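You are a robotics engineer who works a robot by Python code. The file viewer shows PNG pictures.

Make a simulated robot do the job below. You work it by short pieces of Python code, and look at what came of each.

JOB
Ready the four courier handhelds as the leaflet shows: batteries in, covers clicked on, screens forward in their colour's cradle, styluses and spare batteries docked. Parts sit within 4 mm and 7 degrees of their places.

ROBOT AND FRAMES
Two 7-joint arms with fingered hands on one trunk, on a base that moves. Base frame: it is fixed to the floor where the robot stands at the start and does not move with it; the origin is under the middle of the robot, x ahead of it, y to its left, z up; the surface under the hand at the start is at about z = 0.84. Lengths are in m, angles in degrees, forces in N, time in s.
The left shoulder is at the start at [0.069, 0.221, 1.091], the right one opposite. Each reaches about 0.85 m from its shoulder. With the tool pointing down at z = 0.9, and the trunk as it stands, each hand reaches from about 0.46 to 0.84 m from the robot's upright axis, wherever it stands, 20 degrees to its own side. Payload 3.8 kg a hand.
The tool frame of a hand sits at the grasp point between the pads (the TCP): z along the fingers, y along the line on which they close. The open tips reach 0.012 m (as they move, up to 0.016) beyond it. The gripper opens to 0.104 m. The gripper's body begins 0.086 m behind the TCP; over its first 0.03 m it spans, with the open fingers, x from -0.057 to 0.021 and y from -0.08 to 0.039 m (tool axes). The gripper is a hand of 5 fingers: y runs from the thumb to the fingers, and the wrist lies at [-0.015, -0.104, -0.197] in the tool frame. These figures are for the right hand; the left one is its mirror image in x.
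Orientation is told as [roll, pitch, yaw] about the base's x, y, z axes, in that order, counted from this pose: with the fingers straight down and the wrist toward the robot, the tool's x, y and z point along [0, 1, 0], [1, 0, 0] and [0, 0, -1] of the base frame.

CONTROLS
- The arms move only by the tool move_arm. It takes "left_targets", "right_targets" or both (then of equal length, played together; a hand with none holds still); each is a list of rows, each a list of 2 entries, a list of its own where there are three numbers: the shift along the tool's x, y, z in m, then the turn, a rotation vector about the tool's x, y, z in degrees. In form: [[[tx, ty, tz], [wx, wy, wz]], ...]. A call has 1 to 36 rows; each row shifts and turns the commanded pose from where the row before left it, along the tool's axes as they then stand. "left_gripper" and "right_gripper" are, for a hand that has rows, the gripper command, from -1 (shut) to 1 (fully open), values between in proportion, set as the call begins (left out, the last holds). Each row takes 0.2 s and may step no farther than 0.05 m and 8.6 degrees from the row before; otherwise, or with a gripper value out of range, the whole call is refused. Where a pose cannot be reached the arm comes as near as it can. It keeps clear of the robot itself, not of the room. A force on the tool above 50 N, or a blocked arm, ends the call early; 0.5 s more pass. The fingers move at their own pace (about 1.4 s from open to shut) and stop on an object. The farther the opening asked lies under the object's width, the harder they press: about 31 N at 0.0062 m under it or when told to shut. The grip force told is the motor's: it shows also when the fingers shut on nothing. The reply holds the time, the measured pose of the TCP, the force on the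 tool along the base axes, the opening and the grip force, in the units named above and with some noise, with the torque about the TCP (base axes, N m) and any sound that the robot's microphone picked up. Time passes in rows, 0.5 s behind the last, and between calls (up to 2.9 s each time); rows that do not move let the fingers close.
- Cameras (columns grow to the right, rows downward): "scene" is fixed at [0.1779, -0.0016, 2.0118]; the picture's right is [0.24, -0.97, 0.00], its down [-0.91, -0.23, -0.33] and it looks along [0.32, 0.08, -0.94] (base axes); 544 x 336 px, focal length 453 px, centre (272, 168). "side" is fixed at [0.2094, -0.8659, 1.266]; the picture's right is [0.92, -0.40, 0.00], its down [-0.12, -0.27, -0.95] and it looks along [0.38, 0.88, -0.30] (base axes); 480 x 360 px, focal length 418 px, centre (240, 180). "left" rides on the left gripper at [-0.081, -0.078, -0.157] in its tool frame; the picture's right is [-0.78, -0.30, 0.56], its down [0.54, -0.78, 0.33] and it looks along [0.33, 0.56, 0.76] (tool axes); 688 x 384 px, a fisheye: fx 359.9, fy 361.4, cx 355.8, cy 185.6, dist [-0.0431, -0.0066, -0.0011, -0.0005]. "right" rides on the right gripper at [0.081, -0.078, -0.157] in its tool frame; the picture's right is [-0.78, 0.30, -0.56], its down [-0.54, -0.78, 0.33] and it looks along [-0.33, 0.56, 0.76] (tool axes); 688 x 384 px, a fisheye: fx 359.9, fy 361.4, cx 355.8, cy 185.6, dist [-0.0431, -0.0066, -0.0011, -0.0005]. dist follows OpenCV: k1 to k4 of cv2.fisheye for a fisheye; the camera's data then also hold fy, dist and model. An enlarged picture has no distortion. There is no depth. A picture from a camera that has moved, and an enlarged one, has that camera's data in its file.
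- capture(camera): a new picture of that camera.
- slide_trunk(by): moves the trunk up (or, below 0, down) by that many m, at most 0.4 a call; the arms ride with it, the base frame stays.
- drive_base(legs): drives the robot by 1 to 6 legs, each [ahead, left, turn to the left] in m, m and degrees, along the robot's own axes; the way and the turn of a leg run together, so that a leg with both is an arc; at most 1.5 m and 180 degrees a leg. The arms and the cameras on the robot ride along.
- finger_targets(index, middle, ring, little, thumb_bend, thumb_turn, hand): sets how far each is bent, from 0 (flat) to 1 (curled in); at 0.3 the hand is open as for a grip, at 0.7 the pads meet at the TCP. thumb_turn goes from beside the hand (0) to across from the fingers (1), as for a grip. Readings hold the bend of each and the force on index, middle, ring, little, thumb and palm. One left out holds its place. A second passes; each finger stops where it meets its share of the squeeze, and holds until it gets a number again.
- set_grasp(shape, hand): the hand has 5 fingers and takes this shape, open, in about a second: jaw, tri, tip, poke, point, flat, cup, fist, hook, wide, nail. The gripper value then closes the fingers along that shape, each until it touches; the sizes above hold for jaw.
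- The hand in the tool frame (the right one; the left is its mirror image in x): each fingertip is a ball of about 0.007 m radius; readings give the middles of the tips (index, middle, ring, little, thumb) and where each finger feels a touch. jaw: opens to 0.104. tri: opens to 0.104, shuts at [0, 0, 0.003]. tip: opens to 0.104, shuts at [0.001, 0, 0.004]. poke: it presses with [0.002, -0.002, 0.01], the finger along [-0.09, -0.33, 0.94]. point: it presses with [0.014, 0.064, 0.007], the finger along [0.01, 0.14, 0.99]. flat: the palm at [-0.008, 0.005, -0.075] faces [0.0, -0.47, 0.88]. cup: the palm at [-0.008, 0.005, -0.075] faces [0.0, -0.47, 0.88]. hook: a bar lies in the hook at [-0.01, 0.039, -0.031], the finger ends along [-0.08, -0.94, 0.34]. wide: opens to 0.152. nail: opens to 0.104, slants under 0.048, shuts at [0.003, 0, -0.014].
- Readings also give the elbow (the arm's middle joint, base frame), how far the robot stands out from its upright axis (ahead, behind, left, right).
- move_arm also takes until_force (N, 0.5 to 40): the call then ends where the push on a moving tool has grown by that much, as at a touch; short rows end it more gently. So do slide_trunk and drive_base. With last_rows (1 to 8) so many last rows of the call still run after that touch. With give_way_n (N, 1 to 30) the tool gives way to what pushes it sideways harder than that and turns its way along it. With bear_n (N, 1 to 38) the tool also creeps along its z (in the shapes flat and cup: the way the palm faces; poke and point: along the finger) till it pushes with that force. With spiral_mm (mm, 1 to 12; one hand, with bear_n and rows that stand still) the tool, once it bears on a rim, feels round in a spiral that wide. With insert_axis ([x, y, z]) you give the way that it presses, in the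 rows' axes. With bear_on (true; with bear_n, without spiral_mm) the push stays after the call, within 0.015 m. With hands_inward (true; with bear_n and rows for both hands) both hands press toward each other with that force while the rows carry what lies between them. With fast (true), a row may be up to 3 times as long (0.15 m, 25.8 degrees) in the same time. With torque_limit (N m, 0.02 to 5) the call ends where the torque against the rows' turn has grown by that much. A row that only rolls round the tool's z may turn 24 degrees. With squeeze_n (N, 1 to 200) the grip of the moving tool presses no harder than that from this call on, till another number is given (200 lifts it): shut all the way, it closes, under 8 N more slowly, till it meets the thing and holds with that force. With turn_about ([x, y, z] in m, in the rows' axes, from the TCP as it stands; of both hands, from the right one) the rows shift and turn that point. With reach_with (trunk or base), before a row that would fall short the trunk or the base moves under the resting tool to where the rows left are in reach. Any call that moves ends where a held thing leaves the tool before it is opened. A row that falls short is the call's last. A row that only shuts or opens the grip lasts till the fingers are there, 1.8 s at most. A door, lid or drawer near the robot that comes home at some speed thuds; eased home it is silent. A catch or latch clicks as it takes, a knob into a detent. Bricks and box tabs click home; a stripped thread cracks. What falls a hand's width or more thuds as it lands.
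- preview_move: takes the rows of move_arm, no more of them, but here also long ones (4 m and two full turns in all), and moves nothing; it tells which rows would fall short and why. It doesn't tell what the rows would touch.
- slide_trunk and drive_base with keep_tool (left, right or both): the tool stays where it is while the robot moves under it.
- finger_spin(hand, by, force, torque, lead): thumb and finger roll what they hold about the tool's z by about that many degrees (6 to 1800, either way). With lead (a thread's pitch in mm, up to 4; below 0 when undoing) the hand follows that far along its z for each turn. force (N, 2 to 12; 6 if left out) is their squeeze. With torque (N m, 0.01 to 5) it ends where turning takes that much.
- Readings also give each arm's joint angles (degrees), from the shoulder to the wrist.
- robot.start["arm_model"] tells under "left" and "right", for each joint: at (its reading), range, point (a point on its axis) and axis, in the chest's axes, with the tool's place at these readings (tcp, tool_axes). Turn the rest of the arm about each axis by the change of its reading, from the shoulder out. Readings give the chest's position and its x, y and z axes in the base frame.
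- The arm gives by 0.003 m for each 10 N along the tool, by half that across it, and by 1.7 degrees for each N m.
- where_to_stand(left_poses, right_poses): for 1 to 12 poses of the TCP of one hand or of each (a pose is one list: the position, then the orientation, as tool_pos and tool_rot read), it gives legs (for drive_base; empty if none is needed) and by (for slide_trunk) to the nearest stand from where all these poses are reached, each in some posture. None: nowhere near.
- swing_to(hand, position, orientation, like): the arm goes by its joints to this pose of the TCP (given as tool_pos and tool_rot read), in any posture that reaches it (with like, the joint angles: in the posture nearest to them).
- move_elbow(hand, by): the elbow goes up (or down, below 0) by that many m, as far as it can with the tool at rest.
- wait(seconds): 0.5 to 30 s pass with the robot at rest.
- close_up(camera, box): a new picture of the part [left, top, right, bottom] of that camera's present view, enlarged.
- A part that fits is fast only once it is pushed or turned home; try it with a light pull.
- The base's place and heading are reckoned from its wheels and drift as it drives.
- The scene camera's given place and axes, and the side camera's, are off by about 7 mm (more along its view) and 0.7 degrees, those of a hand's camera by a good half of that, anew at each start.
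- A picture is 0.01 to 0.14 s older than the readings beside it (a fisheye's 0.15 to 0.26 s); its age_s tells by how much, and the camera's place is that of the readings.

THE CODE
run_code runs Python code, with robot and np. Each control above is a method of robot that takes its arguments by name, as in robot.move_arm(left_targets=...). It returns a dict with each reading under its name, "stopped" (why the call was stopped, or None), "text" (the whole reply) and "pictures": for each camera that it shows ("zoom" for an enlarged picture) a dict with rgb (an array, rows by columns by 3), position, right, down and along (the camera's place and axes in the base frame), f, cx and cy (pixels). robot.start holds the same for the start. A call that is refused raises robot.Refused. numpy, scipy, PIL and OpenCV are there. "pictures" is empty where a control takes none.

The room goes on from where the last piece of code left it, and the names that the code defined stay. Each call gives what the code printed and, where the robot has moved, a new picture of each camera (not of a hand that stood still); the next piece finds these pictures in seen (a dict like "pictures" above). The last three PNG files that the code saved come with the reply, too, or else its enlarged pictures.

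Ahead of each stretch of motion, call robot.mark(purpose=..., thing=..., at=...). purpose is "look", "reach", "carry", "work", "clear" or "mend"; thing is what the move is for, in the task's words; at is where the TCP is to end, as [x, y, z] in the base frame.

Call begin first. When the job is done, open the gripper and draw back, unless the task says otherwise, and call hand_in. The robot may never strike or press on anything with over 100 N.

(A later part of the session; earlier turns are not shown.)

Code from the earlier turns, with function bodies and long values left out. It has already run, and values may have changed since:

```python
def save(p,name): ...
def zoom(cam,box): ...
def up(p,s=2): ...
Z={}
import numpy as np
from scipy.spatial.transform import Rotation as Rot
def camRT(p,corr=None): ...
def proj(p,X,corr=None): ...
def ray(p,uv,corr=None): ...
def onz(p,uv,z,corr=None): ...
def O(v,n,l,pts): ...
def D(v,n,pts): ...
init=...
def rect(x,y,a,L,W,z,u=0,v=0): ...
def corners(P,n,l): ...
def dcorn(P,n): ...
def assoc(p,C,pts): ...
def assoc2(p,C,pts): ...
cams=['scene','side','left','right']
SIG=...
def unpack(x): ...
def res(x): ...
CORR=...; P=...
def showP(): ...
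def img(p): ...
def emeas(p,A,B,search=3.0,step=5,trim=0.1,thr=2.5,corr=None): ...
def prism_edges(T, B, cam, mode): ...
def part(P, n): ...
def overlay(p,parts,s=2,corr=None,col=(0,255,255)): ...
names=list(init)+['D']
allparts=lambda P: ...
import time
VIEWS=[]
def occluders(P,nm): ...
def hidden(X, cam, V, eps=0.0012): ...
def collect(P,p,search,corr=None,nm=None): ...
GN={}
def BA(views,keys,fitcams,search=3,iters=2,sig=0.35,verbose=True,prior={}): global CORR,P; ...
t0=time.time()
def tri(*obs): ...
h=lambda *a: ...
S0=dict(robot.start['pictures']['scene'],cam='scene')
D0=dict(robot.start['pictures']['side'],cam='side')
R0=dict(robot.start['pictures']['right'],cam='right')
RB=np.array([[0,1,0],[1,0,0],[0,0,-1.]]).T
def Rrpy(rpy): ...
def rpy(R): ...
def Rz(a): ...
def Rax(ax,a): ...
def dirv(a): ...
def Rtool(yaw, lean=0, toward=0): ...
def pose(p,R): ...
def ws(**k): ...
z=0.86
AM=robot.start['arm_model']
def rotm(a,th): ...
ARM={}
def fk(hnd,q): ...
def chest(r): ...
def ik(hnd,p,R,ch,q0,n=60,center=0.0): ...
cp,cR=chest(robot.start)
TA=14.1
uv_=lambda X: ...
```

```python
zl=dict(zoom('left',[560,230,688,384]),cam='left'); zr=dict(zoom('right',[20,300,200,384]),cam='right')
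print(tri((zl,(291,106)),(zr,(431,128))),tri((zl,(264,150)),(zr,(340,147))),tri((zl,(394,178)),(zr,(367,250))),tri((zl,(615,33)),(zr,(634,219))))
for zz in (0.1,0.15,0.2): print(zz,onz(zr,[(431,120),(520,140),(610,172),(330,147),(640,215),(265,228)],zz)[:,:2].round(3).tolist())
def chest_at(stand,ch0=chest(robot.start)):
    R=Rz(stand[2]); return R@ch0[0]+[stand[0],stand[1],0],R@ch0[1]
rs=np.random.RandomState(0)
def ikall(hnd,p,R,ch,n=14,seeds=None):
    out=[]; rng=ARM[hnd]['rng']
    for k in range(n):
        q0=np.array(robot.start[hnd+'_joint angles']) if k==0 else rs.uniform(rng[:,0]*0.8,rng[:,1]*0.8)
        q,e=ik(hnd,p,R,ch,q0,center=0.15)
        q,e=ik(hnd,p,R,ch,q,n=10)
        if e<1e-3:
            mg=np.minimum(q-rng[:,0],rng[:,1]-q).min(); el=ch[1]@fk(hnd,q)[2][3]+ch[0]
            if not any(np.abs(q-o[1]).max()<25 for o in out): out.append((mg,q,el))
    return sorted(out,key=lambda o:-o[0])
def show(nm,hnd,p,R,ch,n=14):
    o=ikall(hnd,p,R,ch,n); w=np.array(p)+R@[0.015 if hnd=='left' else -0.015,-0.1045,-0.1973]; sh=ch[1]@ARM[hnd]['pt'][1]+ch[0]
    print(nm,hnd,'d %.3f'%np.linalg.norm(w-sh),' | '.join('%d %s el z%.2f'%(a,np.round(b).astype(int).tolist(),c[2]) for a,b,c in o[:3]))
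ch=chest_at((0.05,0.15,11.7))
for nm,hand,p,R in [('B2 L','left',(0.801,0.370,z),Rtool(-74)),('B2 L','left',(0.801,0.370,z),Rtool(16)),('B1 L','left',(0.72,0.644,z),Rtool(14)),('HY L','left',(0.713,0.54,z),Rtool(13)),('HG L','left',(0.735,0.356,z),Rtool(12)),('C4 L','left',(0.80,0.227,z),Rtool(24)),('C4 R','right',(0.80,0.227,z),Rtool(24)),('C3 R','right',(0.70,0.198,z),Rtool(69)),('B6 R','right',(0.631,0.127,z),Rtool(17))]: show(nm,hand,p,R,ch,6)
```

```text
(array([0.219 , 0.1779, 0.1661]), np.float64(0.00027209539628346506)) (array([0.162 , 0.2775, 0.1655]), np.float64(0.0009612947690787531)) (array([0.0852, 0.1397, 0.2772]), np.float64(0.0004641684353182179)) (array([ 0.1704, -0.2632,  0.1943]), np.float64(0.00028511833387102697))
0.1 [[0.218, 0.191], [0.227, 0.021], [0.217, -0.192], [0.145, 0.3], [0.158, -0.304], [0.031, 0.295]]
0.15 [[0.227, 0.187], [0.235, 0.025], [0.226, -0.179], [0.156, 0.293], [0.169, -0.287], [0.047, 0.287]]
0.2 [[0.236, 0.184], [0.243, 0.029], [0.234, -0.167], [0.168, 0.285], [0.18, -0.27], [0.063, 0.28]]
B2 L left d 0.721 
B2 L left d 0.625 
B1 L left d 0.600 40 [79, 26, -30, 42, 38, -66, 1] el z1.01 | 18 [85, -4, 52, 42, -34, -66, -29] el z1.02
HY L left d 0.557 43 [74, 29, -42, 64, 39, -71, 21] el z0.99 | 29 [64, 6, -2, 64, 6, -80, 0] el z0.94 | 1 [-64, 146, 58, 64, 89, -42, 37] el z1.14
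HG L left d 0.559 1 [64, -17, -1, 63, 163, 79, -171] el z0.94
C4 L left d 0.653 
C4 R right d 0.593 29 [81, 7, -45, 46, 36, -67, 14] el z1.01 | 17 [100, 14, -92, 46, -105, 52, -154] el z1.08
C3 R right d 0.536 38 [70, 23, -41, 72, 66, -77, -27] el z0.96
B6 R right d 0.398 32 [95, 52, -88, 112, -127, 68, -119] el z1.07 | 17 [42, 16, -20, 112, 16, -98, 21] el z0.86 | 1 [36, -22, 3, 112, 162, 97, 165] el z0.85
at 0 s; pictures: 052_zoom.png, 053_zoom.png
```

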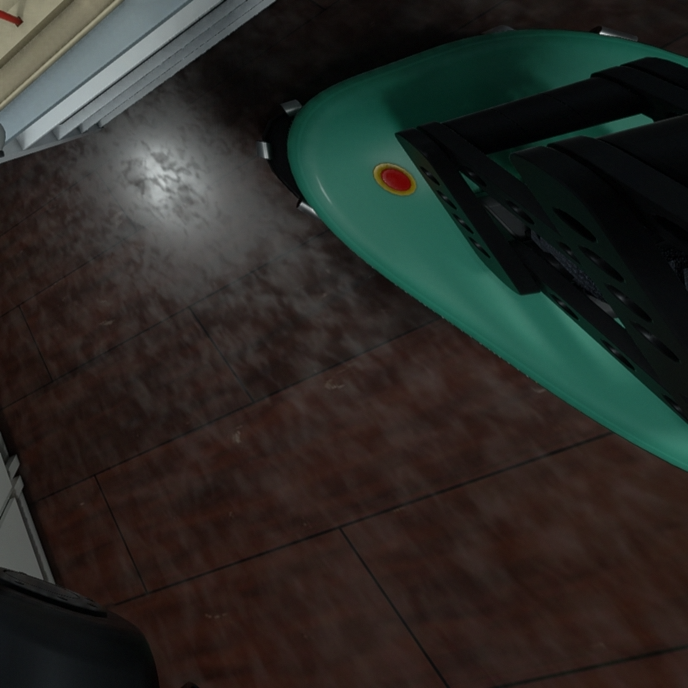

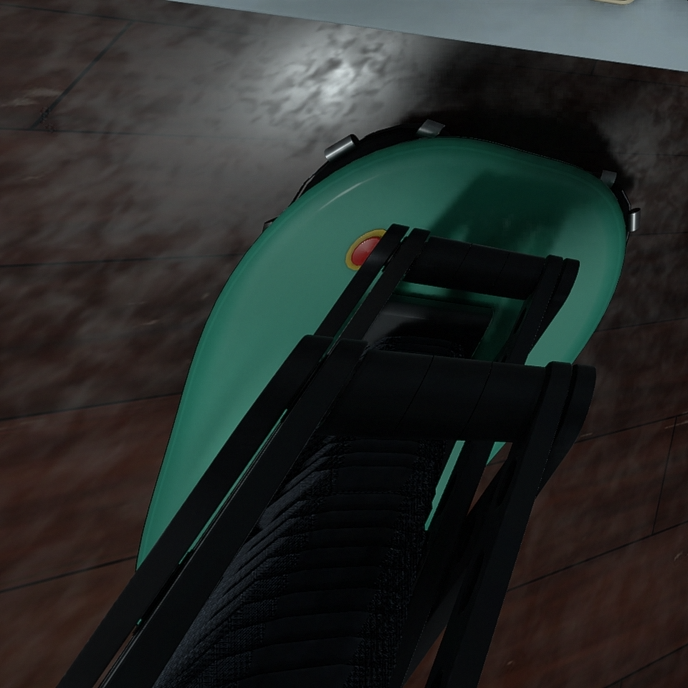

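```python
def T(u,v,z): return Rz(TA)@np.array([u,v,z])
def RT(psi,lean=0,toward=0): return Rtool(psi+TA,lean,toward+TA)
st=np.r_[(Rz(11.7)@[0.135,0.06,0])[:2],11.7]; print(st); ch=chest_at(st)
R_ho=RT(0,90,90)
for nm,hand,p,R in [('B2 len','left',T(0.867,0.164,z),RT(-88,25,180)),('B2 len','right',T(0.867,0.164,z),RT(92,25,180)),('HG len','left',T(0.80,0.166,z+.02),RT(-92,25,180)),('HG len','right',T(0.80,0.166,z+.02),RT(88,25,180)),
 ('B1','left',T(0.855,0.449,z),RT(0)),('B1w','left',T(0.80,0.449,z),RT(-90,20,180)),('B3','left',T(0.70,0.39,z),RT(-45)),('HR','left',T(0.642,0.28,z),RT(-89)),('B6','right',T(0.643,-0.03,z),RT(3)),('HB','right',T(0.566,0.08,z+.03),RT(73)),
 ('C4','right',T(0.832,0.025,z),RT(10)),('HG','right',T(0.80,0.166,z),RT(-2)),('C3','right',T(0.726,0.02,z),RT(55)),('HBw','right',T(0.566,0.08,z+.03),RT(-17)),('C2','left',T(0.68,0.195,z),RT(-111)),('C2','right',T(0.68,0.195,z),RT(69)),('HRw','right',T(0.642,0.28,z),RT(91)),
 ('HBpick','left',T(0.566,0.06,z),RT(-17)),('HGpick','left',T(0.8,0.14,z),RT(-2)),('HRpick','left',T(0.66,0.28,z),RT(-89)),
 ('dock0','right',T(0.585,-0.145,1.04),RT(-2)),('dock3','right',T(0.575,-0.40,1.04),RT(-2)),('dock0','right',T(0.585,-0.145,.985),RT(-2)),
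 ('sp0','right',T(0.52,-0.13,0.91),RT(88,55,178)),('sp3','right',T(0.51,-0.39,0.91),RT(88,55,178)),('B7','right',T(0.6,0.19,z),RT(-26,35,-116)),('B8','right',T(0.53,0.21,z),RT(79,35,-11)),
 ('sty','right',T(0.53,0.43,0.935),RT(80,25,180)),('styd','right',T(0.51,-0.43,0.95),RT(88,25,180)),('styd','right',T(0.52,-0.17,0.95),RT(88,25,180))]: show(nm,hand,p,R,ch,6)
```

```text
[ 0.12    0.0861 11.7   ]
B2 len left d 0.581 37 [72, 15, -24, 53, 61, -76, -83] el z0.97
B2 len right d 0.648 
HG len left d 0.519 57 [88, 42, -72, 78, 99, -57, -70] el z1.04 | 45 [73, 36, -47, 78, 82, -70, -70] el z0.99 | 3 [-63, 140, 62, 78, 134, -40, -82] el z1.14
HG len right d 0.579 20 [81, -3, -56, 54, 65, -61, -55] el z1.00
B1 left d 0.570 19 [81, -4, 57, 59, -30, -75, -42] el z1.00 | 14 [104, -8, 100, 59, 114, 59, 122] el z1.10 | 8 [-57, 134, 42, 59, 117, -34, 6] el z1.15
B1w left d 0.603 37 [97, 51, -89, 40, -49, 77, 68] el z1.07 | 24 [77, 43, -32, 40, 88, -90, -107] el z1.02 | 4 [-62, 136, 33, 40, -2, 71, 54] el z1.13
B3 left d 0.469 40 [41, 61, -15, 93, 84, -75, -32] el z0.98 | 26 [98, 78, -91, 93, -71, 53, 146] el z1.08 | 24 [71, 76, -59, 93, -78, 59, 147] el z1.06
HR left d 0.455 29 [55, 58, -35, 97, 101, -86, -59] el z0.98 | 17 [-33, 130, 22, 97, -19, 51, 90] el z1.21 | 1 [133, -22, 135, 97, 82, 89, 32] el z1.22
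B6 right d 0.365 24 [100, 43, -94, 120, -130, 76, -103] el z1.08 | 24 [75, 40, -68, 120, 40, -88, 65] el z0.99 | 11 [40, 11, -31, 120, 8, -104, 30] el z0.85
HB right d 0.382 28 [68, 29, -56, 116, 70, -79, -2] el z0.95 | 1 [155, 9, -146, 116, -163, -15, -72] el z1.31
C4 right d 0.560 36 [102, 14, -96, 63, -113, 56, -135] el z1.09 | 28 [75, 5, -48, 63, 29, -75, 27] el z0.98
HG right d 0.596 11 [102, -12, -98, 45, -117, 66, -115] el z1.09 | 9 [89, -13, -71, 45, 35, -74, 57] el z1.04
C3 right d 0.492 55 [92, 32, -82, 87, 84, -55, -4] el z1.05 | 37 [66, 20, -44, 87, 59, -78, -13] el z0.94
HBw right d 0.376 26 [122, 13, -106, 117, -110, 89, -60] el z1.18 | 19 [115, 15, -100, 117, 65, -95, 117] el z1.15
C2 left d 0.518 37 [102, 46, -96, 79, -52, 77, 98] el z1.09 | 23 [77, 42, -58, 79, 105, -92, -75] el z1.01 | 2 [-52, 144, 42, 79, -20, 66, 81] el z1.18
C2 right d 0.530 30 [95, 7, -87, 74, 87, -53, -6] el z1.06 | 25 [77, 2, -61, 74, 63, -70, -11] el z0.98 | 12 [129, -6, -134, 74, -22, 25, 147] el z1.20
HRw right d 0.578 10 [85, -12, -70, 55, 83, -67, -34] el z1.02
HBpick left d 0.307 1 [-51, 146, 59, 132, 56, -62, 95] el z1.19 | 1 [-51, 146, 59, 132, -124, 62, -85] el z1.19
HGpick left d 0.495 34 [73, 28, -55, 86, 36, -80, 45] el z0.98 | 25 [57, 10, -25, 86, 12, -89, 25] el z0.90
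HRpick left d 0.473 35 [71, 62, -56, 92, -71, 79, 118] el z1.02 | 28 [59, 56, -38, 92, 100, -87, -60] el z0.99
dock0 right d 0.320 14 [115, 65, -75, 130, -102, 91, -117] el z1.13 | 14 [110, 65, -70, 130, 77, -93, 62] el z1.12
dock3 right d 0.393 31 [109, 97, -71, 113, 89, -79, 16] el z1.10 | 25 [7, 79, 39, 113, 81, -89, 15] el z1.05 | 8 [90, 98, -54, 113, -89, 76, -164] el z1.11
dock0 right d 0.298 9 [105, 68, -74, 134, -110, 87, -115] el z1.11
sp0 right d 0.185 
sp3 right d 0.360 20 [99, 126, -98, 121, -32, 49, 34] el z1.09 | 19 [60, 127, -77, 121, 3, 43, 6] el z1.20 | 17 [147, 13, 119, 121, 85, 98, -48] el z1.28
B7 right d 0.396 25 [112, 5, -110, 112, -139, 77, -24] el z1.13 | 20 [68, 9, -78, 112, 11, -95, 121] el z0.93 | 14 [31, -8, -54, 112, -21, -92, 85] el z0.83
B8 right d 0.511 27 [68, 4, -60, 81, 91, -78, -6] el z0.94 | 27 [115, 5, -120, 81, -14, 44, 144] el z1.14 | 1 [54, -7, -41, 81, -110, 94, 171] el z0.89
sty right d 0.553 
styd right d 0.439 36 [91, 109, -75, 101, -44, 78, 71] el z1.11 | 17 [148, 8, 115, 102, 66, 97, -9] el z1.29 | 17 [-15, 65, 54, 102, 113, -98, -96] el z0.99
styd right d 0.275 5 [85, 97, -64, 139, -65, 53, 118] el z1.11 | 5 [29, 120, -17, 139, -35, 34, 96] el z1.23
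at 0 s; pictures: none, as the robot has not moved
```

```python
import scipy; print(scipy.__version__)
ZC={}
for hnd in ARM:
    t,R,pts,axs=fk(hnd,np.zeros(7)); ZC[hnd]=dict(t=t,R=R,pts=pts,axs=axs)
    print(hnd,t,'\n',axs.round(2).tolist(),pts.round(3).tolist())
def rotv(a,th):
    K=np.array([[0,-a[2],a[1]],[a[2],0,-a[0]],[-a[1],a[0],0]]); th=np.asarray(th)[...,None,None]; return np.eye(3)+np.sin(th)*K+(1-np.cos(th))*(K@K)
def dec3(Rm,a1,a2,a3):
    # Rm = rot(a1,q1) rot(a2,q2) rot(a3,q3); two solutions
    v=Rm@a3; c=v@a1; A=a1@a3; B=a1@np.cross(a2,a3); ph=np.arctan2(B,A); d=np.arccos(np.clip(c/np.hypot(A,B),-1,1)); out=[]
    def ang(ax,x,y): 
        x=x-(x@ax)[...,None]*ax; y=y-(y@ax)[...,None]*ax; return np.arctan2(np.cross(x,y)@ax,(x*y).sum(-1))
    for sg in (1,-1):
        q2=ph+sg*d; R2=rotv(a2,q2); q1=ang(a1,R2@a3,v); R3=np.swapaxes(rotv(a1,q1)@R2,-1,-2)@Rm; q3=ang(a3,np.broadcast_to(a2,v.shape),R3@a2)
        out.append((np.degrees(np.stack([q1,q2,q3],-1))+180)%360-180)
    return out
SW=np.radians(np.arange(0,360,4.))
def ikscan(hnd,p,R,ch):
    c=ZC[hnd]; pts,axs=c['pts'],c['axs']; S=pts[1]; W0=pts[5]; E0=pts[3]
    pc=ch[1].T@(np.array(p)-ch[0]); Rd=ch[1].T@R@c['R'].T; W=pc+Rd@(W0-c['t']); d=np.linalg.norm(W-S)
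    q4s=np.radians(np.arange(2,144.1,0.5)); Ws=E0+rotv(axs[3],q4s)@(W0-E0); ds=np.linalg.norm(Ws-S,axis=1); i0=np.argmax(ds)
    if d>ds[i0] or d<ds[-1]: return None
    q4=np.interp(-d,-ds[i0:],q4s[i0:]); R4=rotv(axs[3],q4); w=E0+R4@(W0-E0)-S; n=(W-S)/d
    def fr(a,b): a=a/np.linalg.norm(a); b=b-a*(a@b); b/=np.linalg.norm(b); return np.array([a,b,np.cross(a,b)]).T
    R03=rotv(n,SW)@(fr(n,np.array([0,0,-1.]))@fr(w,E0-S).T); el=(S+R03@(E0-S))@ch[1].T+ch[0]
    Rw=np.swapaxes(R03@R4,1,2)@Rd; Q=[]
    for a in dec3(R03,*axs[:3]):
        for b in dec3(Rw,*axs[4:]): Q.append(np.c_[a,np.full(len(SW),np.degrees(q4)),b])
    Q=np.concatenate(Q); el=np.tile(el,(4,1)); rng=ARM[hnd]['rng']; mg=np.minimum(Q-rng[:,0],rng[:,1]-Q).min(1)
    return Q,mg,el
def best(hnd,p,R,ch,br=None,zmin=0.97):
    o=ikscan(hnd,p,R,ch)
    if o is None: return -99,None
    Q,mg,el=o; ok=(el[:,2]>zmin)&(Q[:,0]>-10)&(Q[:,2]<60)
    if br: ok&=Q[:,5]*br>0
    if not ok.any(): return -99,None
    i=np.argmax(np.where(ok,mg,-999)); return mg[i],Q[i]
KP=[('B2 len','left',T(0.867,0.164,z),RT(-88,25,180)),('HG len','left',T(0.80,0.166,z+.02),RT(-92,25,180)),
 ('B1','left',T(0.855,0.449,z),RT(0)),('B1w','left',T(0.80,0.449,z),RT(-90,20,180)),('B3','left',T(0.70,0.39,z),RT(-45)),('HR','left',T(0.642,0.28,z),RT(-89)),('B6','right',T(0.643,-0.03,z),RT(3)),('HB','right',T(0.566,0.08,z+.03),RT(73)),('HR','right',T(0.642,0.28,z+.02),RT(1)),('HBw','left',T(0.566,0.08,z+.03),RT(-17)),
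 ('C4','right',T(0.832,0.025,z),RT(10)),('HG','right',T(0.80,0.166,z),RT(-2)),('C3','right',T(0.726,0.02,z),RT(55)),('C3l','right',T(0.726,0.02,z),RT(-35)),('HBw','right',T(0.566,0.08,z+.03),RT(-17)),('C2','left',T(0.68,0.195,z),RT(-111)),('C1','left',T(0.62,0.384,z),RT(16)),
 ('HBpick','left',T(0.566,0.06,z),RT(-17)),('HGpick','left',T(0.8,0.14,z),RT(-2)),('HRpick','left',T(0.66,0.28,z),RT(-89)),
 ('dock0','right',T(0.585,-0.145,1.04),RT(-2)),('dock3','right',T(0.575,-0.40,1.04),RT(-2)),('dock0','right',T(0.585,-0.145,.985),RT(-2)),
 ('sp0','right',T(0.52,-0.13,0.91),RT(88,50,178)),('sp3','right',T(0.51,-0.39,0.91),RT(88,50,178)),('B7','right',T(0.6,0.19,z),RT(-26,35,-116)),('B8','right',T(0.53,0.21,z),RT(79,35,-11)),
 ('sty','right',T(0.53,0.43,0.935),RT(60,15,180)),('styd','right',T(0.51,-0.43,0.95),RT(60,15,180)),('styd','right',T(0.52,-0.17,0.95),RT(60,15,180))]
stands=[(0.135,0.06),(0.12,0.12),(0.12,0.18),(0.10,0.18),(0.12,0.24),(0.04,0.15)]
print(' '*14,stands)
for nm,hand,p,R in KP:
    row=[]
    for su,sv in stands:
        ch=chest_at(np.r_[(Rz(11.7)@[su,sv,0])[:2],11.7]); row.append('%4d/%4d'%(best(hand,p,R,ch,-1)[0],best(hand,p,R,ch,1)[0]))
    print('%-8s%-6s'%(nm,hand),'    '.join(row))
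```

```text
1.16.1
left [ 0.0047  0.2062 -0.8401] 
 [[0.0, -1.0, -0.0], [1.0, 0.0, 0.0], [-0.0, -0.0, 1.0], [0.0, -1.0, -0.0], [-0.0, -0.0, 1.0], [0.0, -1.0, -0.0], [-0.0, -0.0, 1.0]] [[0.04, 0.152, 0.0], [0.04, 0.221, 0.0], [0.04, 0.221, -0.087], [0.069, 0.221, -0.292], [0.04, 0.221, -0.397], [0.04, 0.221, -0.62], [0.04, 0.221, -0.675]]
right [ 0.0048 -0.2063 -0.8402] 
 [[0.0, -1.0, -0.0], [-1.0, 0.0, -0.0], [0.0, 0.0, -1.0], [0.0, -1.0, -0.0], [0.0, 0.0, -1.0], [0.0, -1.0, -0.0], [0.0, 0.0, -1.0]] [[0.04, -0.152, 0.0], [0.04, -0.221, 0.0], [0.04, -0.221, -0.087], [0.069, -0.221, -0.292], [0.04, -0.221, -0.397], [0.04, -0.221, -0.62], [0.04, -0.221, -0.675]]
               [(0.135, 0.06), (0.12, 0.12), (0.12, 0.18), (0.1, 0.18), (0.12, 0.24), (0.04, 0.15)]
B2 len  left     51/  51      42/  42      34/  34     -99/ -99      22/  22     -99/ -99
HG len  left     59/  61      57/  57      49/  49      45/  45      40/  40      23/  23
B1      left     56/  16      58/  13      59/  24      56/  19      58/  33     -99/ -99
B1w     left     36/  37      41/  46      46/  51      45/  48      50/  56     -99/ -99
B3      left     50/  28      47/  19      42/   8      48/  11      40/   0      60/  25
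HR      left     44/  46      47/  47      45/  44      49/  47      46/  38      44/  48
B6      right    24/  24      23/  23      22/  22      26/  26      22/  22      41/  41
HB      right    28/  10      26/  14      24/  16      28/  20      23/  23      44/  25
HR      right     4/   4      16/  16      28/  28      27/  27      38/  38      18/  18
HBw     left      9/   9      18/  18      27/  27      30/  30      31/  31      38/  38
C4      right    37/  36      44/  33      52/  28      48/  22      59/  20     -99/ -99
HG      right    11/  11      22/  22      34/  34      31/  31      44/  44     -99/ -99
C3      right    55/  10      58/  17      57/  21      59/  25      58/  28      50/  33
C3l     right    32/  32      34/  34      34/  34      35/  35      35/  35      38/  38
HBw     right    27/  27      20/  20      12/  12      16/  16       7/   7      31/  31
C2      left     37/  40      38/  42      40/  45      39/  43      42/  43      28/  28
C1      left     14/  14      13/  13      13/  13      17/  17      14/  14      31/  31
HBpick  left     11/  11      21/  21      30/  30      34/  34      27/  27      41/  41
HGpick  left     51/  45      46/  44      36/  36      33/  33      25/  25      23/  23
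HRpick  left     43/  47      46/  51      49/  46      48/  47      51/  40      43/  48
dock0   right    14/  14      17/  17      20/  20      23/  23      24/  22      35/  34
dock3   right    31/   8      43/   9      45/  15      45/  16      45/  23      40/  13
dock0   right     9/   9      13/  13      15/  15      19/  19      20/  20      31/  31
sp0     right   -99/ -99     -99/ -99       2/   2       5/   5      11/  11      13/  13
sp3     right    22/  23      26/  28      29/  33      29/  36      28/  39      38/  45
B7      right    28/  26      23/  23      15/  15      19/  19       9/   9      34/  25
B8      right    33/  26      43/  27      46/  28      45/  30      43/  30      37/  33
sty     right    -9/  -9       3/   3      15/  15      16/  16      27/  27       9/   9
styd    right    35/  35      34/  40      29/  38      30/  38      23/  29      33/  42
styd    right     1/   1       9/   9      16/  16      20/  20      25/  25      28/  28
at 0 s; pictures: none, as the robot has not moved
```

```python
robot.mark(purpose='reach',thing='batteries on the tray',at=[0.352,0.668,1.131])
r=robot.drive_base(legs=[[0.096,0.191,11.7]])
print(r['text'])
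```

```text
clock: 2.1
left_tool_pos: [0.3541, 0.6687, 1.1282]
left_tool_rot: [-0.1, 0.1, 11.4]
left_contact_force: [-0.7, -0.1, 0.3]
left_wrist_torque: [-0.03, 0.0, 0.0]
left_width: 0.1038
left_grasp_force: 0.0
left_shape: jaw
left_bend: [0.3, 0.3, 0.3, 0.3, 0.3, 0.97]
left_finger forces: [0.0, 0.0, 0.0, 0.0, 0.0, 0.0]
left_fingertips: [[-0.0054, 0.0576, 0.0026], [0.0108, 0.0593, 0.0043], [0.0279, 0.0606, 0.0006], [0.0438, 0.0563, -0.0196], [0.0006, -0.059, 0.0026]]
left_joint angles: [22.8, 78.4, 44.8, 120.0, 89.9, -110.9, 23.1]
left_elbow: [0.071, 0.7205, 1.0591]
right_tool_pos: [0.5693, 0.3294, 1.162]
right_tool_rot: [-0.1, 0.1, 11.4]
right_contact_force: [-0.2, 0.4, -0.3]
right_wrist_torque: [-0.04, 0.03, 0.01]
right_width: 0.1035
right_grasp_force: 0.0
right_shape: jaw
right_bend: [0.3, 0.3, 0.3, 0.3, 0.3, 0.97]
right_finger forces: [0.1, 0.0, 0.1, 0.0, 0.1, 0.1]
right_fingertips: [[0.0056, 0.0585, 0.0025], [-0.0112, 0.0592, 0.0038], [-0.0284, 0.0588, -0.0002], [-0.0428, 0.057, -0.0192], [0.0004, -0.0583, 0.0018]]
right_joint angles: [119.4, 13.5, -64.2, 87.8, -110.8, 109.2, -113.5]
right_elbow: [0.4642, 0.0101, 1.1899]
trunk travel left (down, up): [-0.175, 0.281]
robot x, y, heading: [0.0755, 0.2022, 11.1]
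stands out: [0.584, 0.388, 0.58, 0.354]
chest position: [0.1056, 0.2085, 1.0995]
chest axes: [[0.9591, 0.1933, -0.2067], [-0.1979, 0.9802, -0.0013], [0.2024, 0.0422, 0.9784]]
at 2 s; pictures: scene, right, left, side
```

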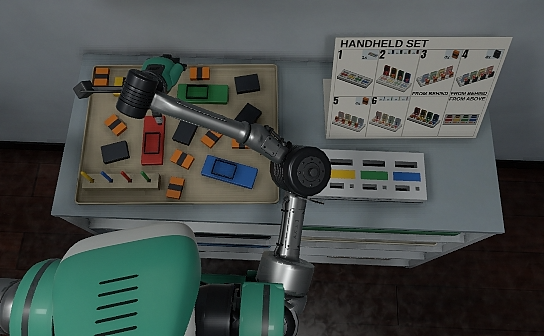

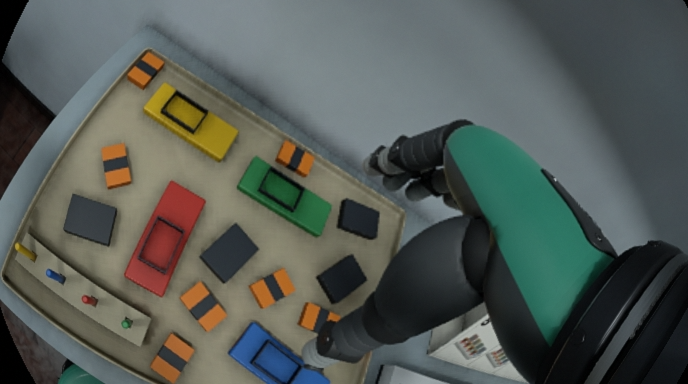

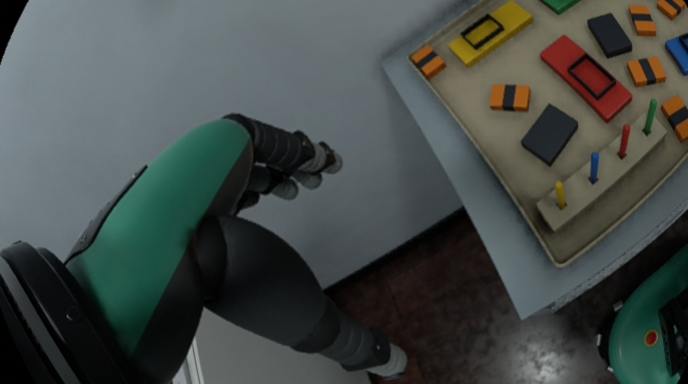

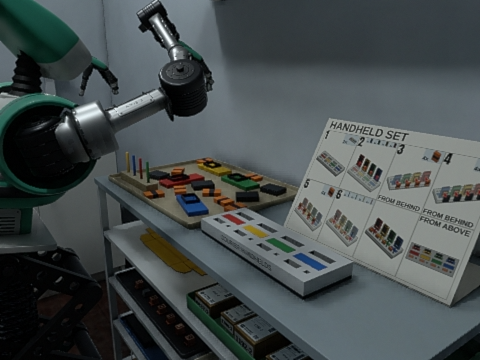

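```python
LAST=r
BASEP={c:dict(robot.start['pictures'][c],cam=c) for c in cams}
def cap(cam):
    p=dict(robot.capture(camera=cam)['pictures'][cam],cam=cam); BASEP[cam]=p; return p
NG=[0]
def snap(cam,X,margin=8,nm=None,minsz=None,fresh=True):
    b=cap(cam) if (fresh and cam in('left','right')) else BASEP[cam]
    uv=proj(b,np.atleast_2d(X)); H,W=b['rgb'].shape[:2]
    lo=uv.min(0)-margin; hi=uv.max(0)+margin
    if minsz: c=(lo+hi)/2; hw=np.maximum((hi-lo)/2,minsz/2); lo,hi=c-hw,c+hw
    box=[int(max(0,lo[0])),int(max(0,lo[1])),int(min(W,hi[0])),int(min(H,hi[1]))]
    p=dict(zoom(cam,box),cam=cam); p['names']=list(nm or names); p['grp']=(cam,float(LAST['clock'])) if cam in('left','right') else None
    return p
def objpts(*ns): return np.vstack([V for n in ns for V,_ in part(P,n)])
GS={}
def BA(views,keys,fitcams,search=3,iters=2,sig=0.35,verbose=True,prior={},fitg=None):
    global P,CORR
    if fitg is None: fitg=bool(fitcams)
    def cc(p,C,G): return C if p.get('grp') not in G else {p['cam']:C[p['cam']]+G[p['grp']]}
    for it in range(iters):
        sr=search[it] if isinstance(search,(list,tuple)) else search
        MS=[collect(P,p,sr,corr=cc(p,CORR,GN)) for p in views]
        used=sorted({m[0] for M in MS for m in M}); idx={}; k=0
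        for n in used:
            for pi,_ in enumerate(part(P,n)): idx[n,pi]=k; k+=8
        data=[]
        for p,M in zip(views,MS):
            if not M: continue
            I=np.concatenate([np.full(len(m[4]),idx[m[0],m[1]]+m[2]) for m in M]); J=np.concatenate([np.full(len(m[4]),idx[m[0],m[1]]+m[3]) for m in M])
            data.append((p,I,J,np.concatenate([m[4] for m in M]),np.concatenate([m[5] for m in M]),np.concatenate([m[6] for m in M])))
        grps=sorted({p['grp'] for p in views if p.get('grp')}) if fitg else []
        nk=len(keys); x0=np.r_[[P[k] for k in keys],np.concatenate([CORR[c] for c in fitcams]+[GN.get(g,np.zeros(6)) for g in grps]+[np.zeros(0)])]
        def un(x):
            Q=dict(P); Q.update(zip(keys,x[:nk])); C=dict(CORR)
            for i,c in enumerate(fitcams): C[c]=x[nk+6*i:nk+6*i+6]
            G=dict(GN); G.update({g:x[nk+6*len(fitcams)+6*i:][:6] for i,g in enumerate(grps)})
            return Q,C,G
        wk=np.array([0.02 if k[-1]!='a' else 0.3 for k in keys])
        def f(x,only=None,base=None,V=None):
            Q,C,G=un(x); r=[]
            if V is None: V=np.vstack([v for n in used for v,_ in part(Q,n)])
            for di,(p,I,J,t,uv,nn) in enumerate(data):
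                if only is not None and only not in (p['cam'],p.get('grp')): r.append(base[di]); continue
                r.append(((proj(p,V[I]+t[:,None]*(V[J]-V[I]),cc(p,C,G))-uv)*nn).sum(1)/(sig*p.get('sig',1)))
            pr=[C[c]/SIG[c] for c in fitcams]+[G[g]/(GS.get(g,1)*np.r_[[0.00025]*3,[np.radians(0.06)]*3]) for g in grps]+[(x[:nk]-x0[:nk])/wk]+[np.array([(Q[k]-v[0])/v[1] for k,v in prior.items()])]
            return np.concatenate(r),np.concatenate(pr),r,V
        x=x0.copy(); r0,p0,rl,V0=f(x); Jm=np.zeros((len(r0)+len(p0),len(x))); own=[None]*nk+[c for c in list(fitcams)+grps for _ in range(6)]
        for i in range(len(x)):
            xx=x.copy(); xx[i]+=1e-5; a,b,_,_=f(xx,own[i],rl,V0 if own[i] is not None else None); Jm[:,i]=np.r_[a-r0,b-p0]/1e-5
        for k in range(14):
            a,b,_,_=f(x); cs=1.5*max(1,(sr/3)**2*0.6**k); w=np.r_[0.4/np.sqrt(1+(a/cs)**2),np.ones(len(b))]
            Jw=Jm*w[:,None]; dx=-np.linalg.solve(Jw.T@Jw,Jw.T@(np.r_[a,b]*w)); x+=dx
        P,CORR,G=un(x); GN.update(G); cov=np.linalg.inv(Jw.T@Jw)
        if verbose and (it==iters-1 or verbose>1): print('it',it,'n',len(a),'median px %.3f'%(np.median(np.abs(a))*sig),'inl %.2f'%np.mean(np.abs(a)<2))
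    return dict(zip(keys+[(c,i) for c in fitcams for i in range(6)],np.sqrt(np.diag(cov))))
def ov(p,s=1,nm=None):
    c=CORR if p.get('grp') not in GN else {p['cam']:CORR[p['cam']]+GN[p['grp']]}
    return overlay(p,[q for n in (nm or p['names']) for q in part(P,n)],s,corr=c)
def align(vs,search=(14,8,4)):
    g=vs[0]['grp']; old=GS.get(g,1); GS[g]=30; BA(vs,[],[],search=search,iters=len(search),fitg=True); GS[g]=old; print(g,GN[g][:3]*1000,np.degrees(GN[g][3:]))
for p in VIEWS:
    if p['cam'] in('left','right'): p['grp']=(p['cam'],0.0); GS[p['grp']]=15
va=[snap('right',objpts('B1','HY','B3')),snap('right',objpts('HG','B2','C4','C3','B4')),snap('right',objpts('HR','C1','C2','B7','B8'))]
vb=[snap('left',objpts('B1','HY','B3','C1')),snap('left',objpts('HR','C1','C2','B7'))]
align(va); align(vb)
ov(va[1]).save('a.png'); ov(va[2]).save('b.png'); ov(vb[0]).save('c.png')
```

```text
it 2 n 1787 median px 0.224 inl 0.81
('right', 2.1) [ 1.1267  1.3033 -1.3705] [ 0.1836 -0.149  -0.0422]
it 2 n 1740 median px 0.230 inl 0.86
('left', 2.1) [-0.1089  3.7809 -3.7694] [-0.1975 -0.3104 -0.2023]
at 2 s; pictures: a.png, b.png, c.png
```

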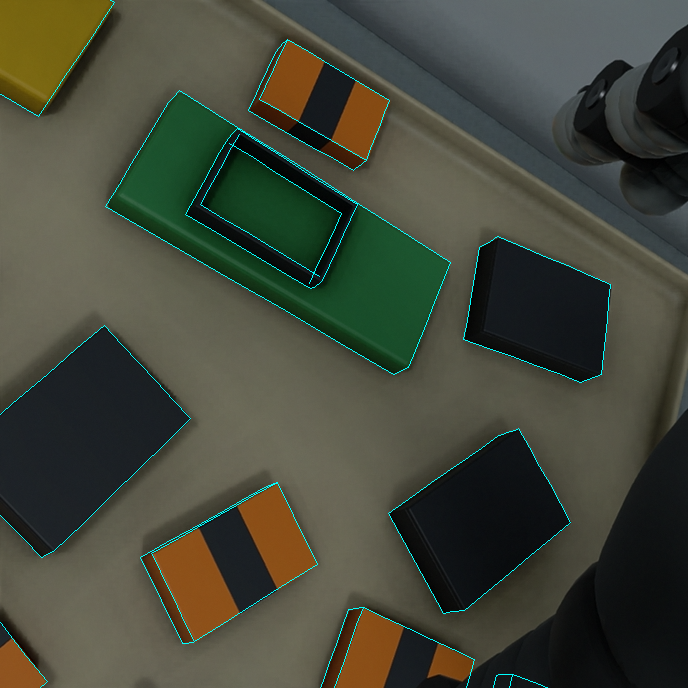

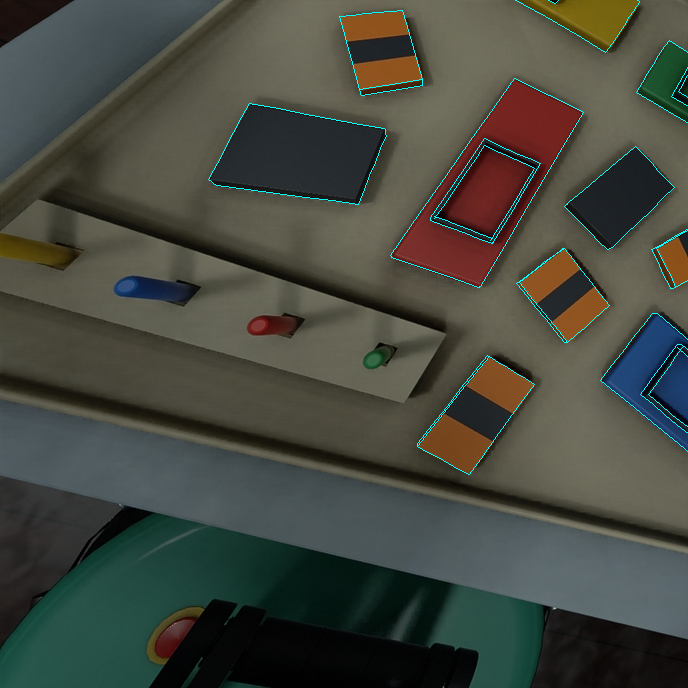

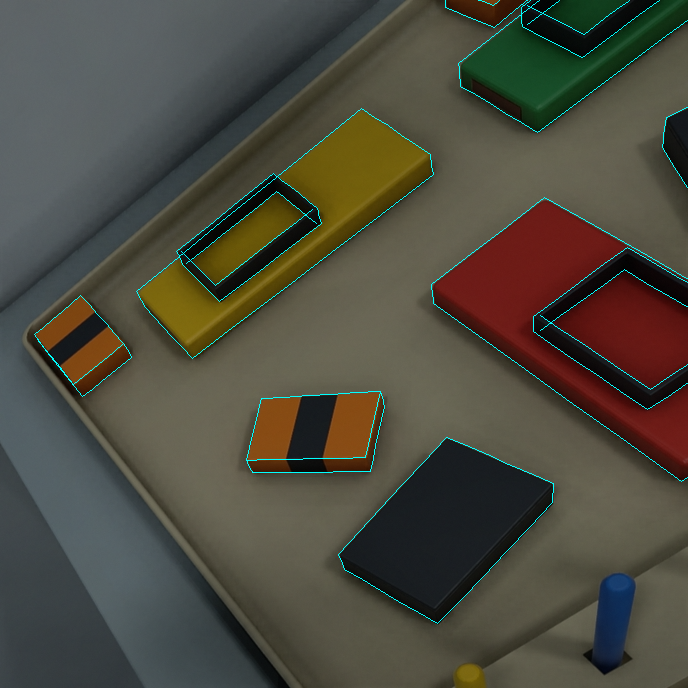

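```python
VIEWS+=va+vb
sd=BA(VIEWS,list(P),cams,search=3,iters=2); showP(); print({k:round(v*1000,2) for k,v in sd.items() if k in('zf','B3x','B3y','B6x','B6y')})
robot.mark(purpose='reach',thing='batteries',at=[0.586,0.552,0.93])
r=robot.set_grasp(shape='tri',hand='left')
r=robot.set_grasp(shape='tri',hand='right'); LAST=r
print(r['text'])
```

```text
it 1 n 11779 median px 0.172 inl 0.89
B1 723.6 643.4 13.83
B2 803.6 369.4 105.96
B3 588.8 551.4 59.08
B4 619.0 277.8 155.8
B5 624.8 192.8 103.48
B6 633.0 126.2 16.56
B7 535.6 338.4 77.63
B8 453.0 331.8 2.85
C1 510.9 523.3 119.83
C2 616.5 354.4 173.22
C3 701.2 197.0 158.65
C4 803.4 225.4 113.66
HY 716.4 539.3 102.99
HG 738.0 355.3 102.35
HR 557.0 429.4 195.13
HB 531.7 217.1 87.22
{'zf': 846.71, 'BL': 55.7, 'BW': 35.77, 'BH': 13.16, 'CL': 68.53, 'CW': 48.55, 'CH': 16.76, 'KL': 60.94, 'KW': 40.95, 'KH': 11.21, 'HH': 15.79, 'HL': 143.61, 'HW': 56.8, 'Ho': 13.93, 'KT': 1.62, 'Dx': 600.02, 'Dy': -132.44, 'Da': 201.1, 'Dz': 882.39, 'DL': 130.19, 'DW': 356.35, 'pitch': 86.07, 'hu': 30.09, 'hv': -0.06, 'hl': 17.02, 'hw': 59.17, 'pu': -3.79, 'pv': -0.11, 'pl': 23.98, 'pw': 72.08, 'bu': -35.94, 'bv': 13.0, 'bl': 15.13, 'bw': 37.19, 'su': -35.99, 'sv': -26.0, 'sl': 10.24} 11.521956740438197
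scene [-2.7878 -2.2382 -7.4635] [-0.31    0.2342  0.1935]
side [-1.8027 -3.2828 -1.7594] [0.183  0.4094 0.0475]
left [3.3528 0.6489 6.1707] [-0.1399 -0.2093  0.2071]
right [ 0.909  -0.4281 -3.791 ] [ 0.3342 -0.0775 -0.1024]
{'B3x': np.float64(2.16), 'B3y': np.float64(2.07), 'B6x': np.float64(2.08), 'B6y': np.float64(2.09), 'zf': np.float64(2.84)}
clock: 3.9
left_tool_pos: [0.3532, 0.6672, 1.1293]
left_tool_rot: [0.0, 0.0, 11.4]
left_contact_force: [0.0, -0.1, 0.4]
left_wrist_torque: [-0.03, -0.03, -0.02]
left_width: 0.102
left_grasp_force: 0.0
left_shape: tri
left_bend: [0.31, 0.3, 0.95, 0.96, 0.3, 0.97]
left_finger forces: [0.0, 0.1, 0.0, 0.1, 0.1, 0.0]
left_fingertips: [[-0.0097, 0.0576, 0.0029], [0.0092, 0.0595, 0.0039], [0.0255, -0.0069, -0.0546], [0.0366, -0.0097, -0.0619], [0.0011, -0.0603, 0.0016]]
left_joint angles: [22.8, 78.4, 44.8, 120.0, 89.9, -110.9, 23.1]
left_elbow: [0.0695, 0.718, 1.0562]
right_tool_pos: [0.5679, 0.327, 1.161]
right_tool_rot: [0.0, 0.0, 11.4]
right_contact_force: [0.4, -0.2, -0.2]
right_wrist_torque: [-0.01, 0.01, 0.03]
right_width: 0.1018
right_grasp_force: 0.2
right_shape: tri
right_bend: [0.31, 0.3, 0.93, 0.92, 0.3, 0.97]
right_finger forces: [0.0, 0.1, 0.1, 0.1, 0.0, 0.1]
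right_fingertips: [[0.0091, 0.0577, 0.0035], [-0.0086, 0.0587, 0.0042], [-0.0247, -0.007, -0.0523], [-0.037, -0.0086, -0.0559], [0.0004, -0.0583, 0.0018]]
right_joint angles: [119.4, 13.5, -64.2, 87.8, -110.8, 109.2, -113.5]
right_elbow: [0.4626, 0.0093, 1.1928]
trunk travel left (down, up): [-0.175, 0.281]
robot x, y, heading: [0.0754, 0.2017, 11.1]
stands out: [0.584, 0.388, 0.579, 0.354]
chest position: [0.1033, 0.2047, 1.0996]
chest axes: [[0.9593, 0.1932, -0.2061], [-0.1975, 0.9803, -0.0001], [0.202, 0.0408, 0.9785]]
at 4 s; pictures: scene, side
```

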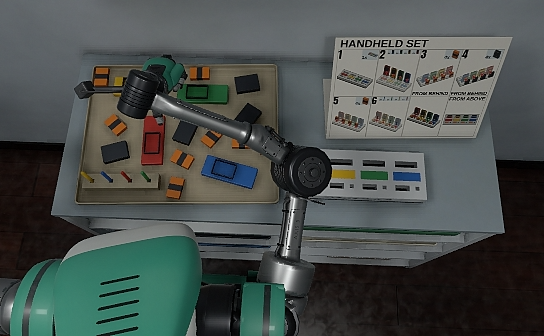

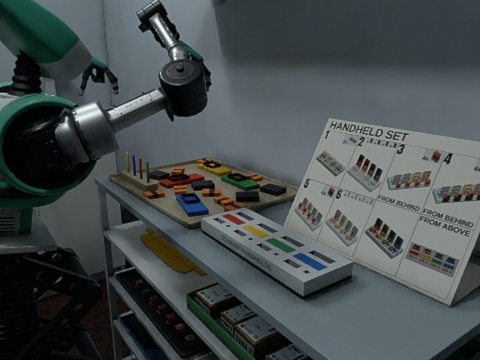

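```python
GS[('left',2.1)]=GS[('right',2.1)]=6
va=[snap('right',objpts('B1','HY','B3')),snap('right',objpts('HG','B2','C4','C3','B4')),snap('right',objpts('HR','C1','C2','B7','B8'))]
vb=[snap('left',objpts('B1','HY','B3','C1')),snap('left',objpts('HR','C1','C2','B7'))]
align(va); align(vb)
VIEWS=[p for p in VIEWS if not(p.get('grp') and p['grp'][1]==2.1)]+va+vb
sd=BA(VIEWS,list(P),cams,search=3,iters=2)
def cur(hnd,r=None):
    r=r or LAST; return np.array(r[hnd+'_tool_pos'],float),Rrpy(r[hnd+'_tool_rot'])
def slerp(R0,R1,t): return R0@Rot.from_rotvec(Rot.from_matrix(R0.T@R1).as_rotvec()*t).as_matrix()
def mix(a,b,t): return a[0]+(b[0]-a[0])*t,slerp(a[1],b[1],t)
def angd(R0,R1): return np.degrees(Rot.from_matrix(R0.T@R1).magnitude())
def dense(W,rad=0.04):
    W=[(np.array(p,float),R) for p,R in W]; out=[W[0]]; 
    L=[max(np.linalg.norm(b[0]-a[0]),angd(a[1],b[1])*0.001,1e-6) for a,b in zip(W,W[1:])]
    prev=W[0]
    for i in range(1,len(W)):
        if i<len(W)-1:
            f0=min(0.5,rad/L[i-1]); f1=min(0.5,rad/L[i]); a=mix(W[i],W[i-1],f0); b=mix(W[i],W[i+1],f1)
            out+=[mix(prev,a,t) for t in np.linspace(0,1,16)[1:]]
            out+=[mix(mix(a,W[i],t),mix(W[i],b,t),t) for t in np.linspace(0,1,16)[1:]]; prev=b
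        else: out+=[mix(prev,W[i],t) for t in np.linspace(0,1,16)[1:]]
    return out
def cost(D,v,w): return np.r_[0,np.cumsum([max(np.linalg.norm(b[0]-a[0])/v,angd(a[1],b[1])/w)+1e-9 for a,b in zip(D,D[1:])])]
def sample(D,s,n,ease=True):
    vel=np.ones(n)
    if ease and n>=4: vel[0]=0.5; vel[-1]=0.35; vel[-2]=0.75
    elif ease and n>=2: vel[-1]=0.6
    u=np.cumsum(vel)/vel.sum()*s[-1]; out=[]
    for x in u:
        i=min(len(s)-2,max(0,np.searchsorted(s,x)-1)); out.append(mix(D[i],D[i+1],min(1,(x-s[i])/(s[i+1]-s[i]))))
    return out
def torows(p0,poses):
    rows=[]; a=p0
    for b in poses:
        rows.append([[float(x) for x in a[1].T@(b[0]-a[0])],[float(x) for x in np.degrees(Rot.from_matrix(a[1].T@b[1]).as_rotvec())]]); a=b
    return rows
def plan(left=None,right=None,v=0.04,w=7.5,rad=0.04,n=None,ease=True,hold=0):
    Ds={}
    for hnd,W in(('left',left),('right',right)):
        if W is not None: D=dense([cur(hnd)]+list(W),rad); Ds[hnd]=(D,cost(D,v,w))
    c=max(s[-1] for D,s in Ds.values()); n0=int(np.ceil(c+(1.4 if c>2 else 0.4)*ease-1e-6)); n=max(n or 1,n0,1)
    return {hnd+'_targets':torows(cur(hnd),sample(D,s,n,ease))+[[[0,0,0],[0,0,0]]]*hold for hnd,(D,s) in Ds.items()}
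gv=lambda w:float(np.clip(2*w/0.104-1,-1,1))
def brief(r,hands=('left','right')):
    print('t',r['clock'],'stopped:',r['stopped'])
    for hnd in hands: print(' ',hnd,r[hnd+'_tool_pos'],r[hnd+'_tool_rot'],'F',r[hnd+'_contact_force'],'T',r[hnd+'_wrist_torque'],'w',r[hnd+'_width'],'g',r[hnd+'_grasp_force'],'ff',r[hnd+'_finger forces'],'q',np.round(r[hnd+'_joint angles']).astype(int).tolist())
    std=('clock','left_','right_','trunk travel','robot x','stands out','chest')
    ex=[l for l in r['text'].split('\n') if not l.startswith(std)]
    if ex: print('  >>',' / '.join(ex))
def go(left=None,right=None,lw=None,rw=None,v=0.04,w=7.5,rad=0.04,n=None,ease=True,hold=0,quiet=False,check=False,**kw):
    global LAST
    a=plan(left,right,v,w,rad,n,ease,hold); N=len(next(iter(a.values())))
    if lw is not None: kw['left_gripper']=gv(lw)
    if rw is not None: kw['right_gripper']=gv(rw)
    if check and N<=36:
        pr=robot.preview_move(**a); 
        if 'short' in pr['text'] and 'no row' not in pr['text'].lower(): print('PREVIEW',pr['text']); raise Exception('short')
    for i in range(0,N,36):
        r=robot.move_arm(**{k:x[i:i+36] for k,x in a.items()},**kw); LAST=r
        if r['stopped']: break
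    if not quiet: brief(r,[k[:-8] for k in a])
    return r
def prev(left=None,right=None):
    a={hnd+'_targets':torows(cur(hnd),[(np.array(p,float),R) for p,R in W]) for hnd,W in(('left',left),('right',right)) if W is not None}
    r=robot.preview_move(**a); print(r['text']); return r
def opos(n,z): return np.array([P[n+'x'],P[n+'y'],z])
def oyaw(n): return np.degrees(P[n+'a'])
zf=P['zf']
pr=prev(left=[(opos('B3',0.92),Rtool(oyaw('B3')-90)),(opos('B3',0.86),Rtool(oyaw('B3')-90)),(opos('B3',0.91),Rtool(oyaw('B3')-90)),(opos('HR',0.91),Rtool(oyaw('HR')-270)),(opos('HR',0.88),Rtool(oyaw('HR')-270))])
print({k:v for k,v in pr.items() if k!='text'})
pr=prev(right=[(opos('B6',0.92),Rtool(oyaw('B6'))),(opos('B6',0.86),Rtool(oyaw('B6'))),(opos('B6',0.91),Rtool(oyaw('B6'))),(opos('HB',0.91),Rtool(oyaw('HB'))),(opos('HB',0.88),Rtool(oyaw('HB')))])
showP()
```

```text
it 2 n 1801 median px 0.189 inl 0.86
('right', 3.9) [-2.1438 -3.263   0.3823] [-0.0899 -0.009  -0.1542]
it 2 n 1742 median px 0.183 inl 0.88
('left', 3.9) [-1.6932 -0.7604  3.0915] [-0.1155  0.258   0.1012]
it 1 n 11759 median px 0.173 inl 0.89
every row is in reach
left fingertips at the last pose, as now bent (base frame): [[0.562, 0.369, 0.878], [0.579, 0.372, 0.877], [0.577, 0.44, 0.936], [0.589, 0.445, 0.943], [0.539, 0.485, 0.879]]
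{'stopped': None, 'every row is in reach': '', 'left fingertips at the last pose, as now bent (base frame)': [[0.562, 0.369, 0.878], [0.579, 0.372, 0.877], [0.577, 0.44, 0.936], [0.589, 0.445, 0.943], [0.539, 0.485, 0.879]], 'pictures': {}}
right hand would fall short: row 4, 5 (row 4: joint 7 at its end (1 is at the shoulder); short by 0.045 m and 24.0 degrees; another posture of the arm reaches the last pose; with reach_with the robot looks for a place from which the rows are in reach)
right fingertips at the last pose, as now bent (base frame): [[0.523, 0.275, 0.878], [0.541, 0.275, 0.877], [0.554, 0.208, 0.933], [0.565, 0.206, 0.936], [0.526, 0.157, 0.879]]
B1 720.8 640.1 13.89
B2 800.8 367.1 106.01
B3 586.5 548.3 59.12
B4 616.9 275.7 155.86
B5 622.7 191.0 103.52
B6 631.0 124.6 16.61
B7 533.7 336.0 77.67
B8 451.4 329.4 2.89
C1 509.0 520.2 119.88
C2 614.3 352.0 173.28
C3 698.9 195.3 158.7
C4 800.7 223.6 113.7
HY 713.7 536.3 103.05
HG 735.3 353.0 102.39
HR 555.0 426.7 195.18
HB 529.9 215.2 87.27
{'zf': 849.06, 'BL': 55.5, 'BW': 35.64, 'BH': 13.11, 'CL': 68.28, 'CW': 48.38, 'CH': 16.7, 'KL': 60.7, 'KW': 40.8, 'KH': 11.21, 'HH': 15.73, 'HL': 143.11, 'HW': 56.6, 'Ho': 13.88, 'KT': 1.6, 'Dx': 598.33, 'Dy': -133.15, 'Da': 201.98, 'Dz': 884.63, 'DL': 129.73, 'DW': 355.12, 'pitch': 85.77, 'hu': 29.99, 'hv': -0.06, 'hl': 16.96, 'hw': 58.97, 'pu': -3.78, 'pv': -0.11, 'pl': 23.9, 'pw': 71.83, 'bu': -35.82, 'bv': 12.95, 'bl': 15.08, 'bw': 37.05, 'su': -35.87, 'sv': -25.91, 'sl': 10.21} 11.572702235195619
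scene [-1.5354 -1.1895 -6.0454] [-0.3183  0.225   0.1467]
side [-2.109  -4.6097 -0.5641] [0.1811 0.3617 0.0333]
left [ 4.139  -0.6305  6.5534] [-0.2716  0.0371  0.2628]
right [ 0.2405 -1.0271 -4.3388] [ 0.2552 -0.0979 -0.2864]
at 4 s; pictures: scene, side, 074_zoom.png, 076_zoom.png, 078_zoom.png
```

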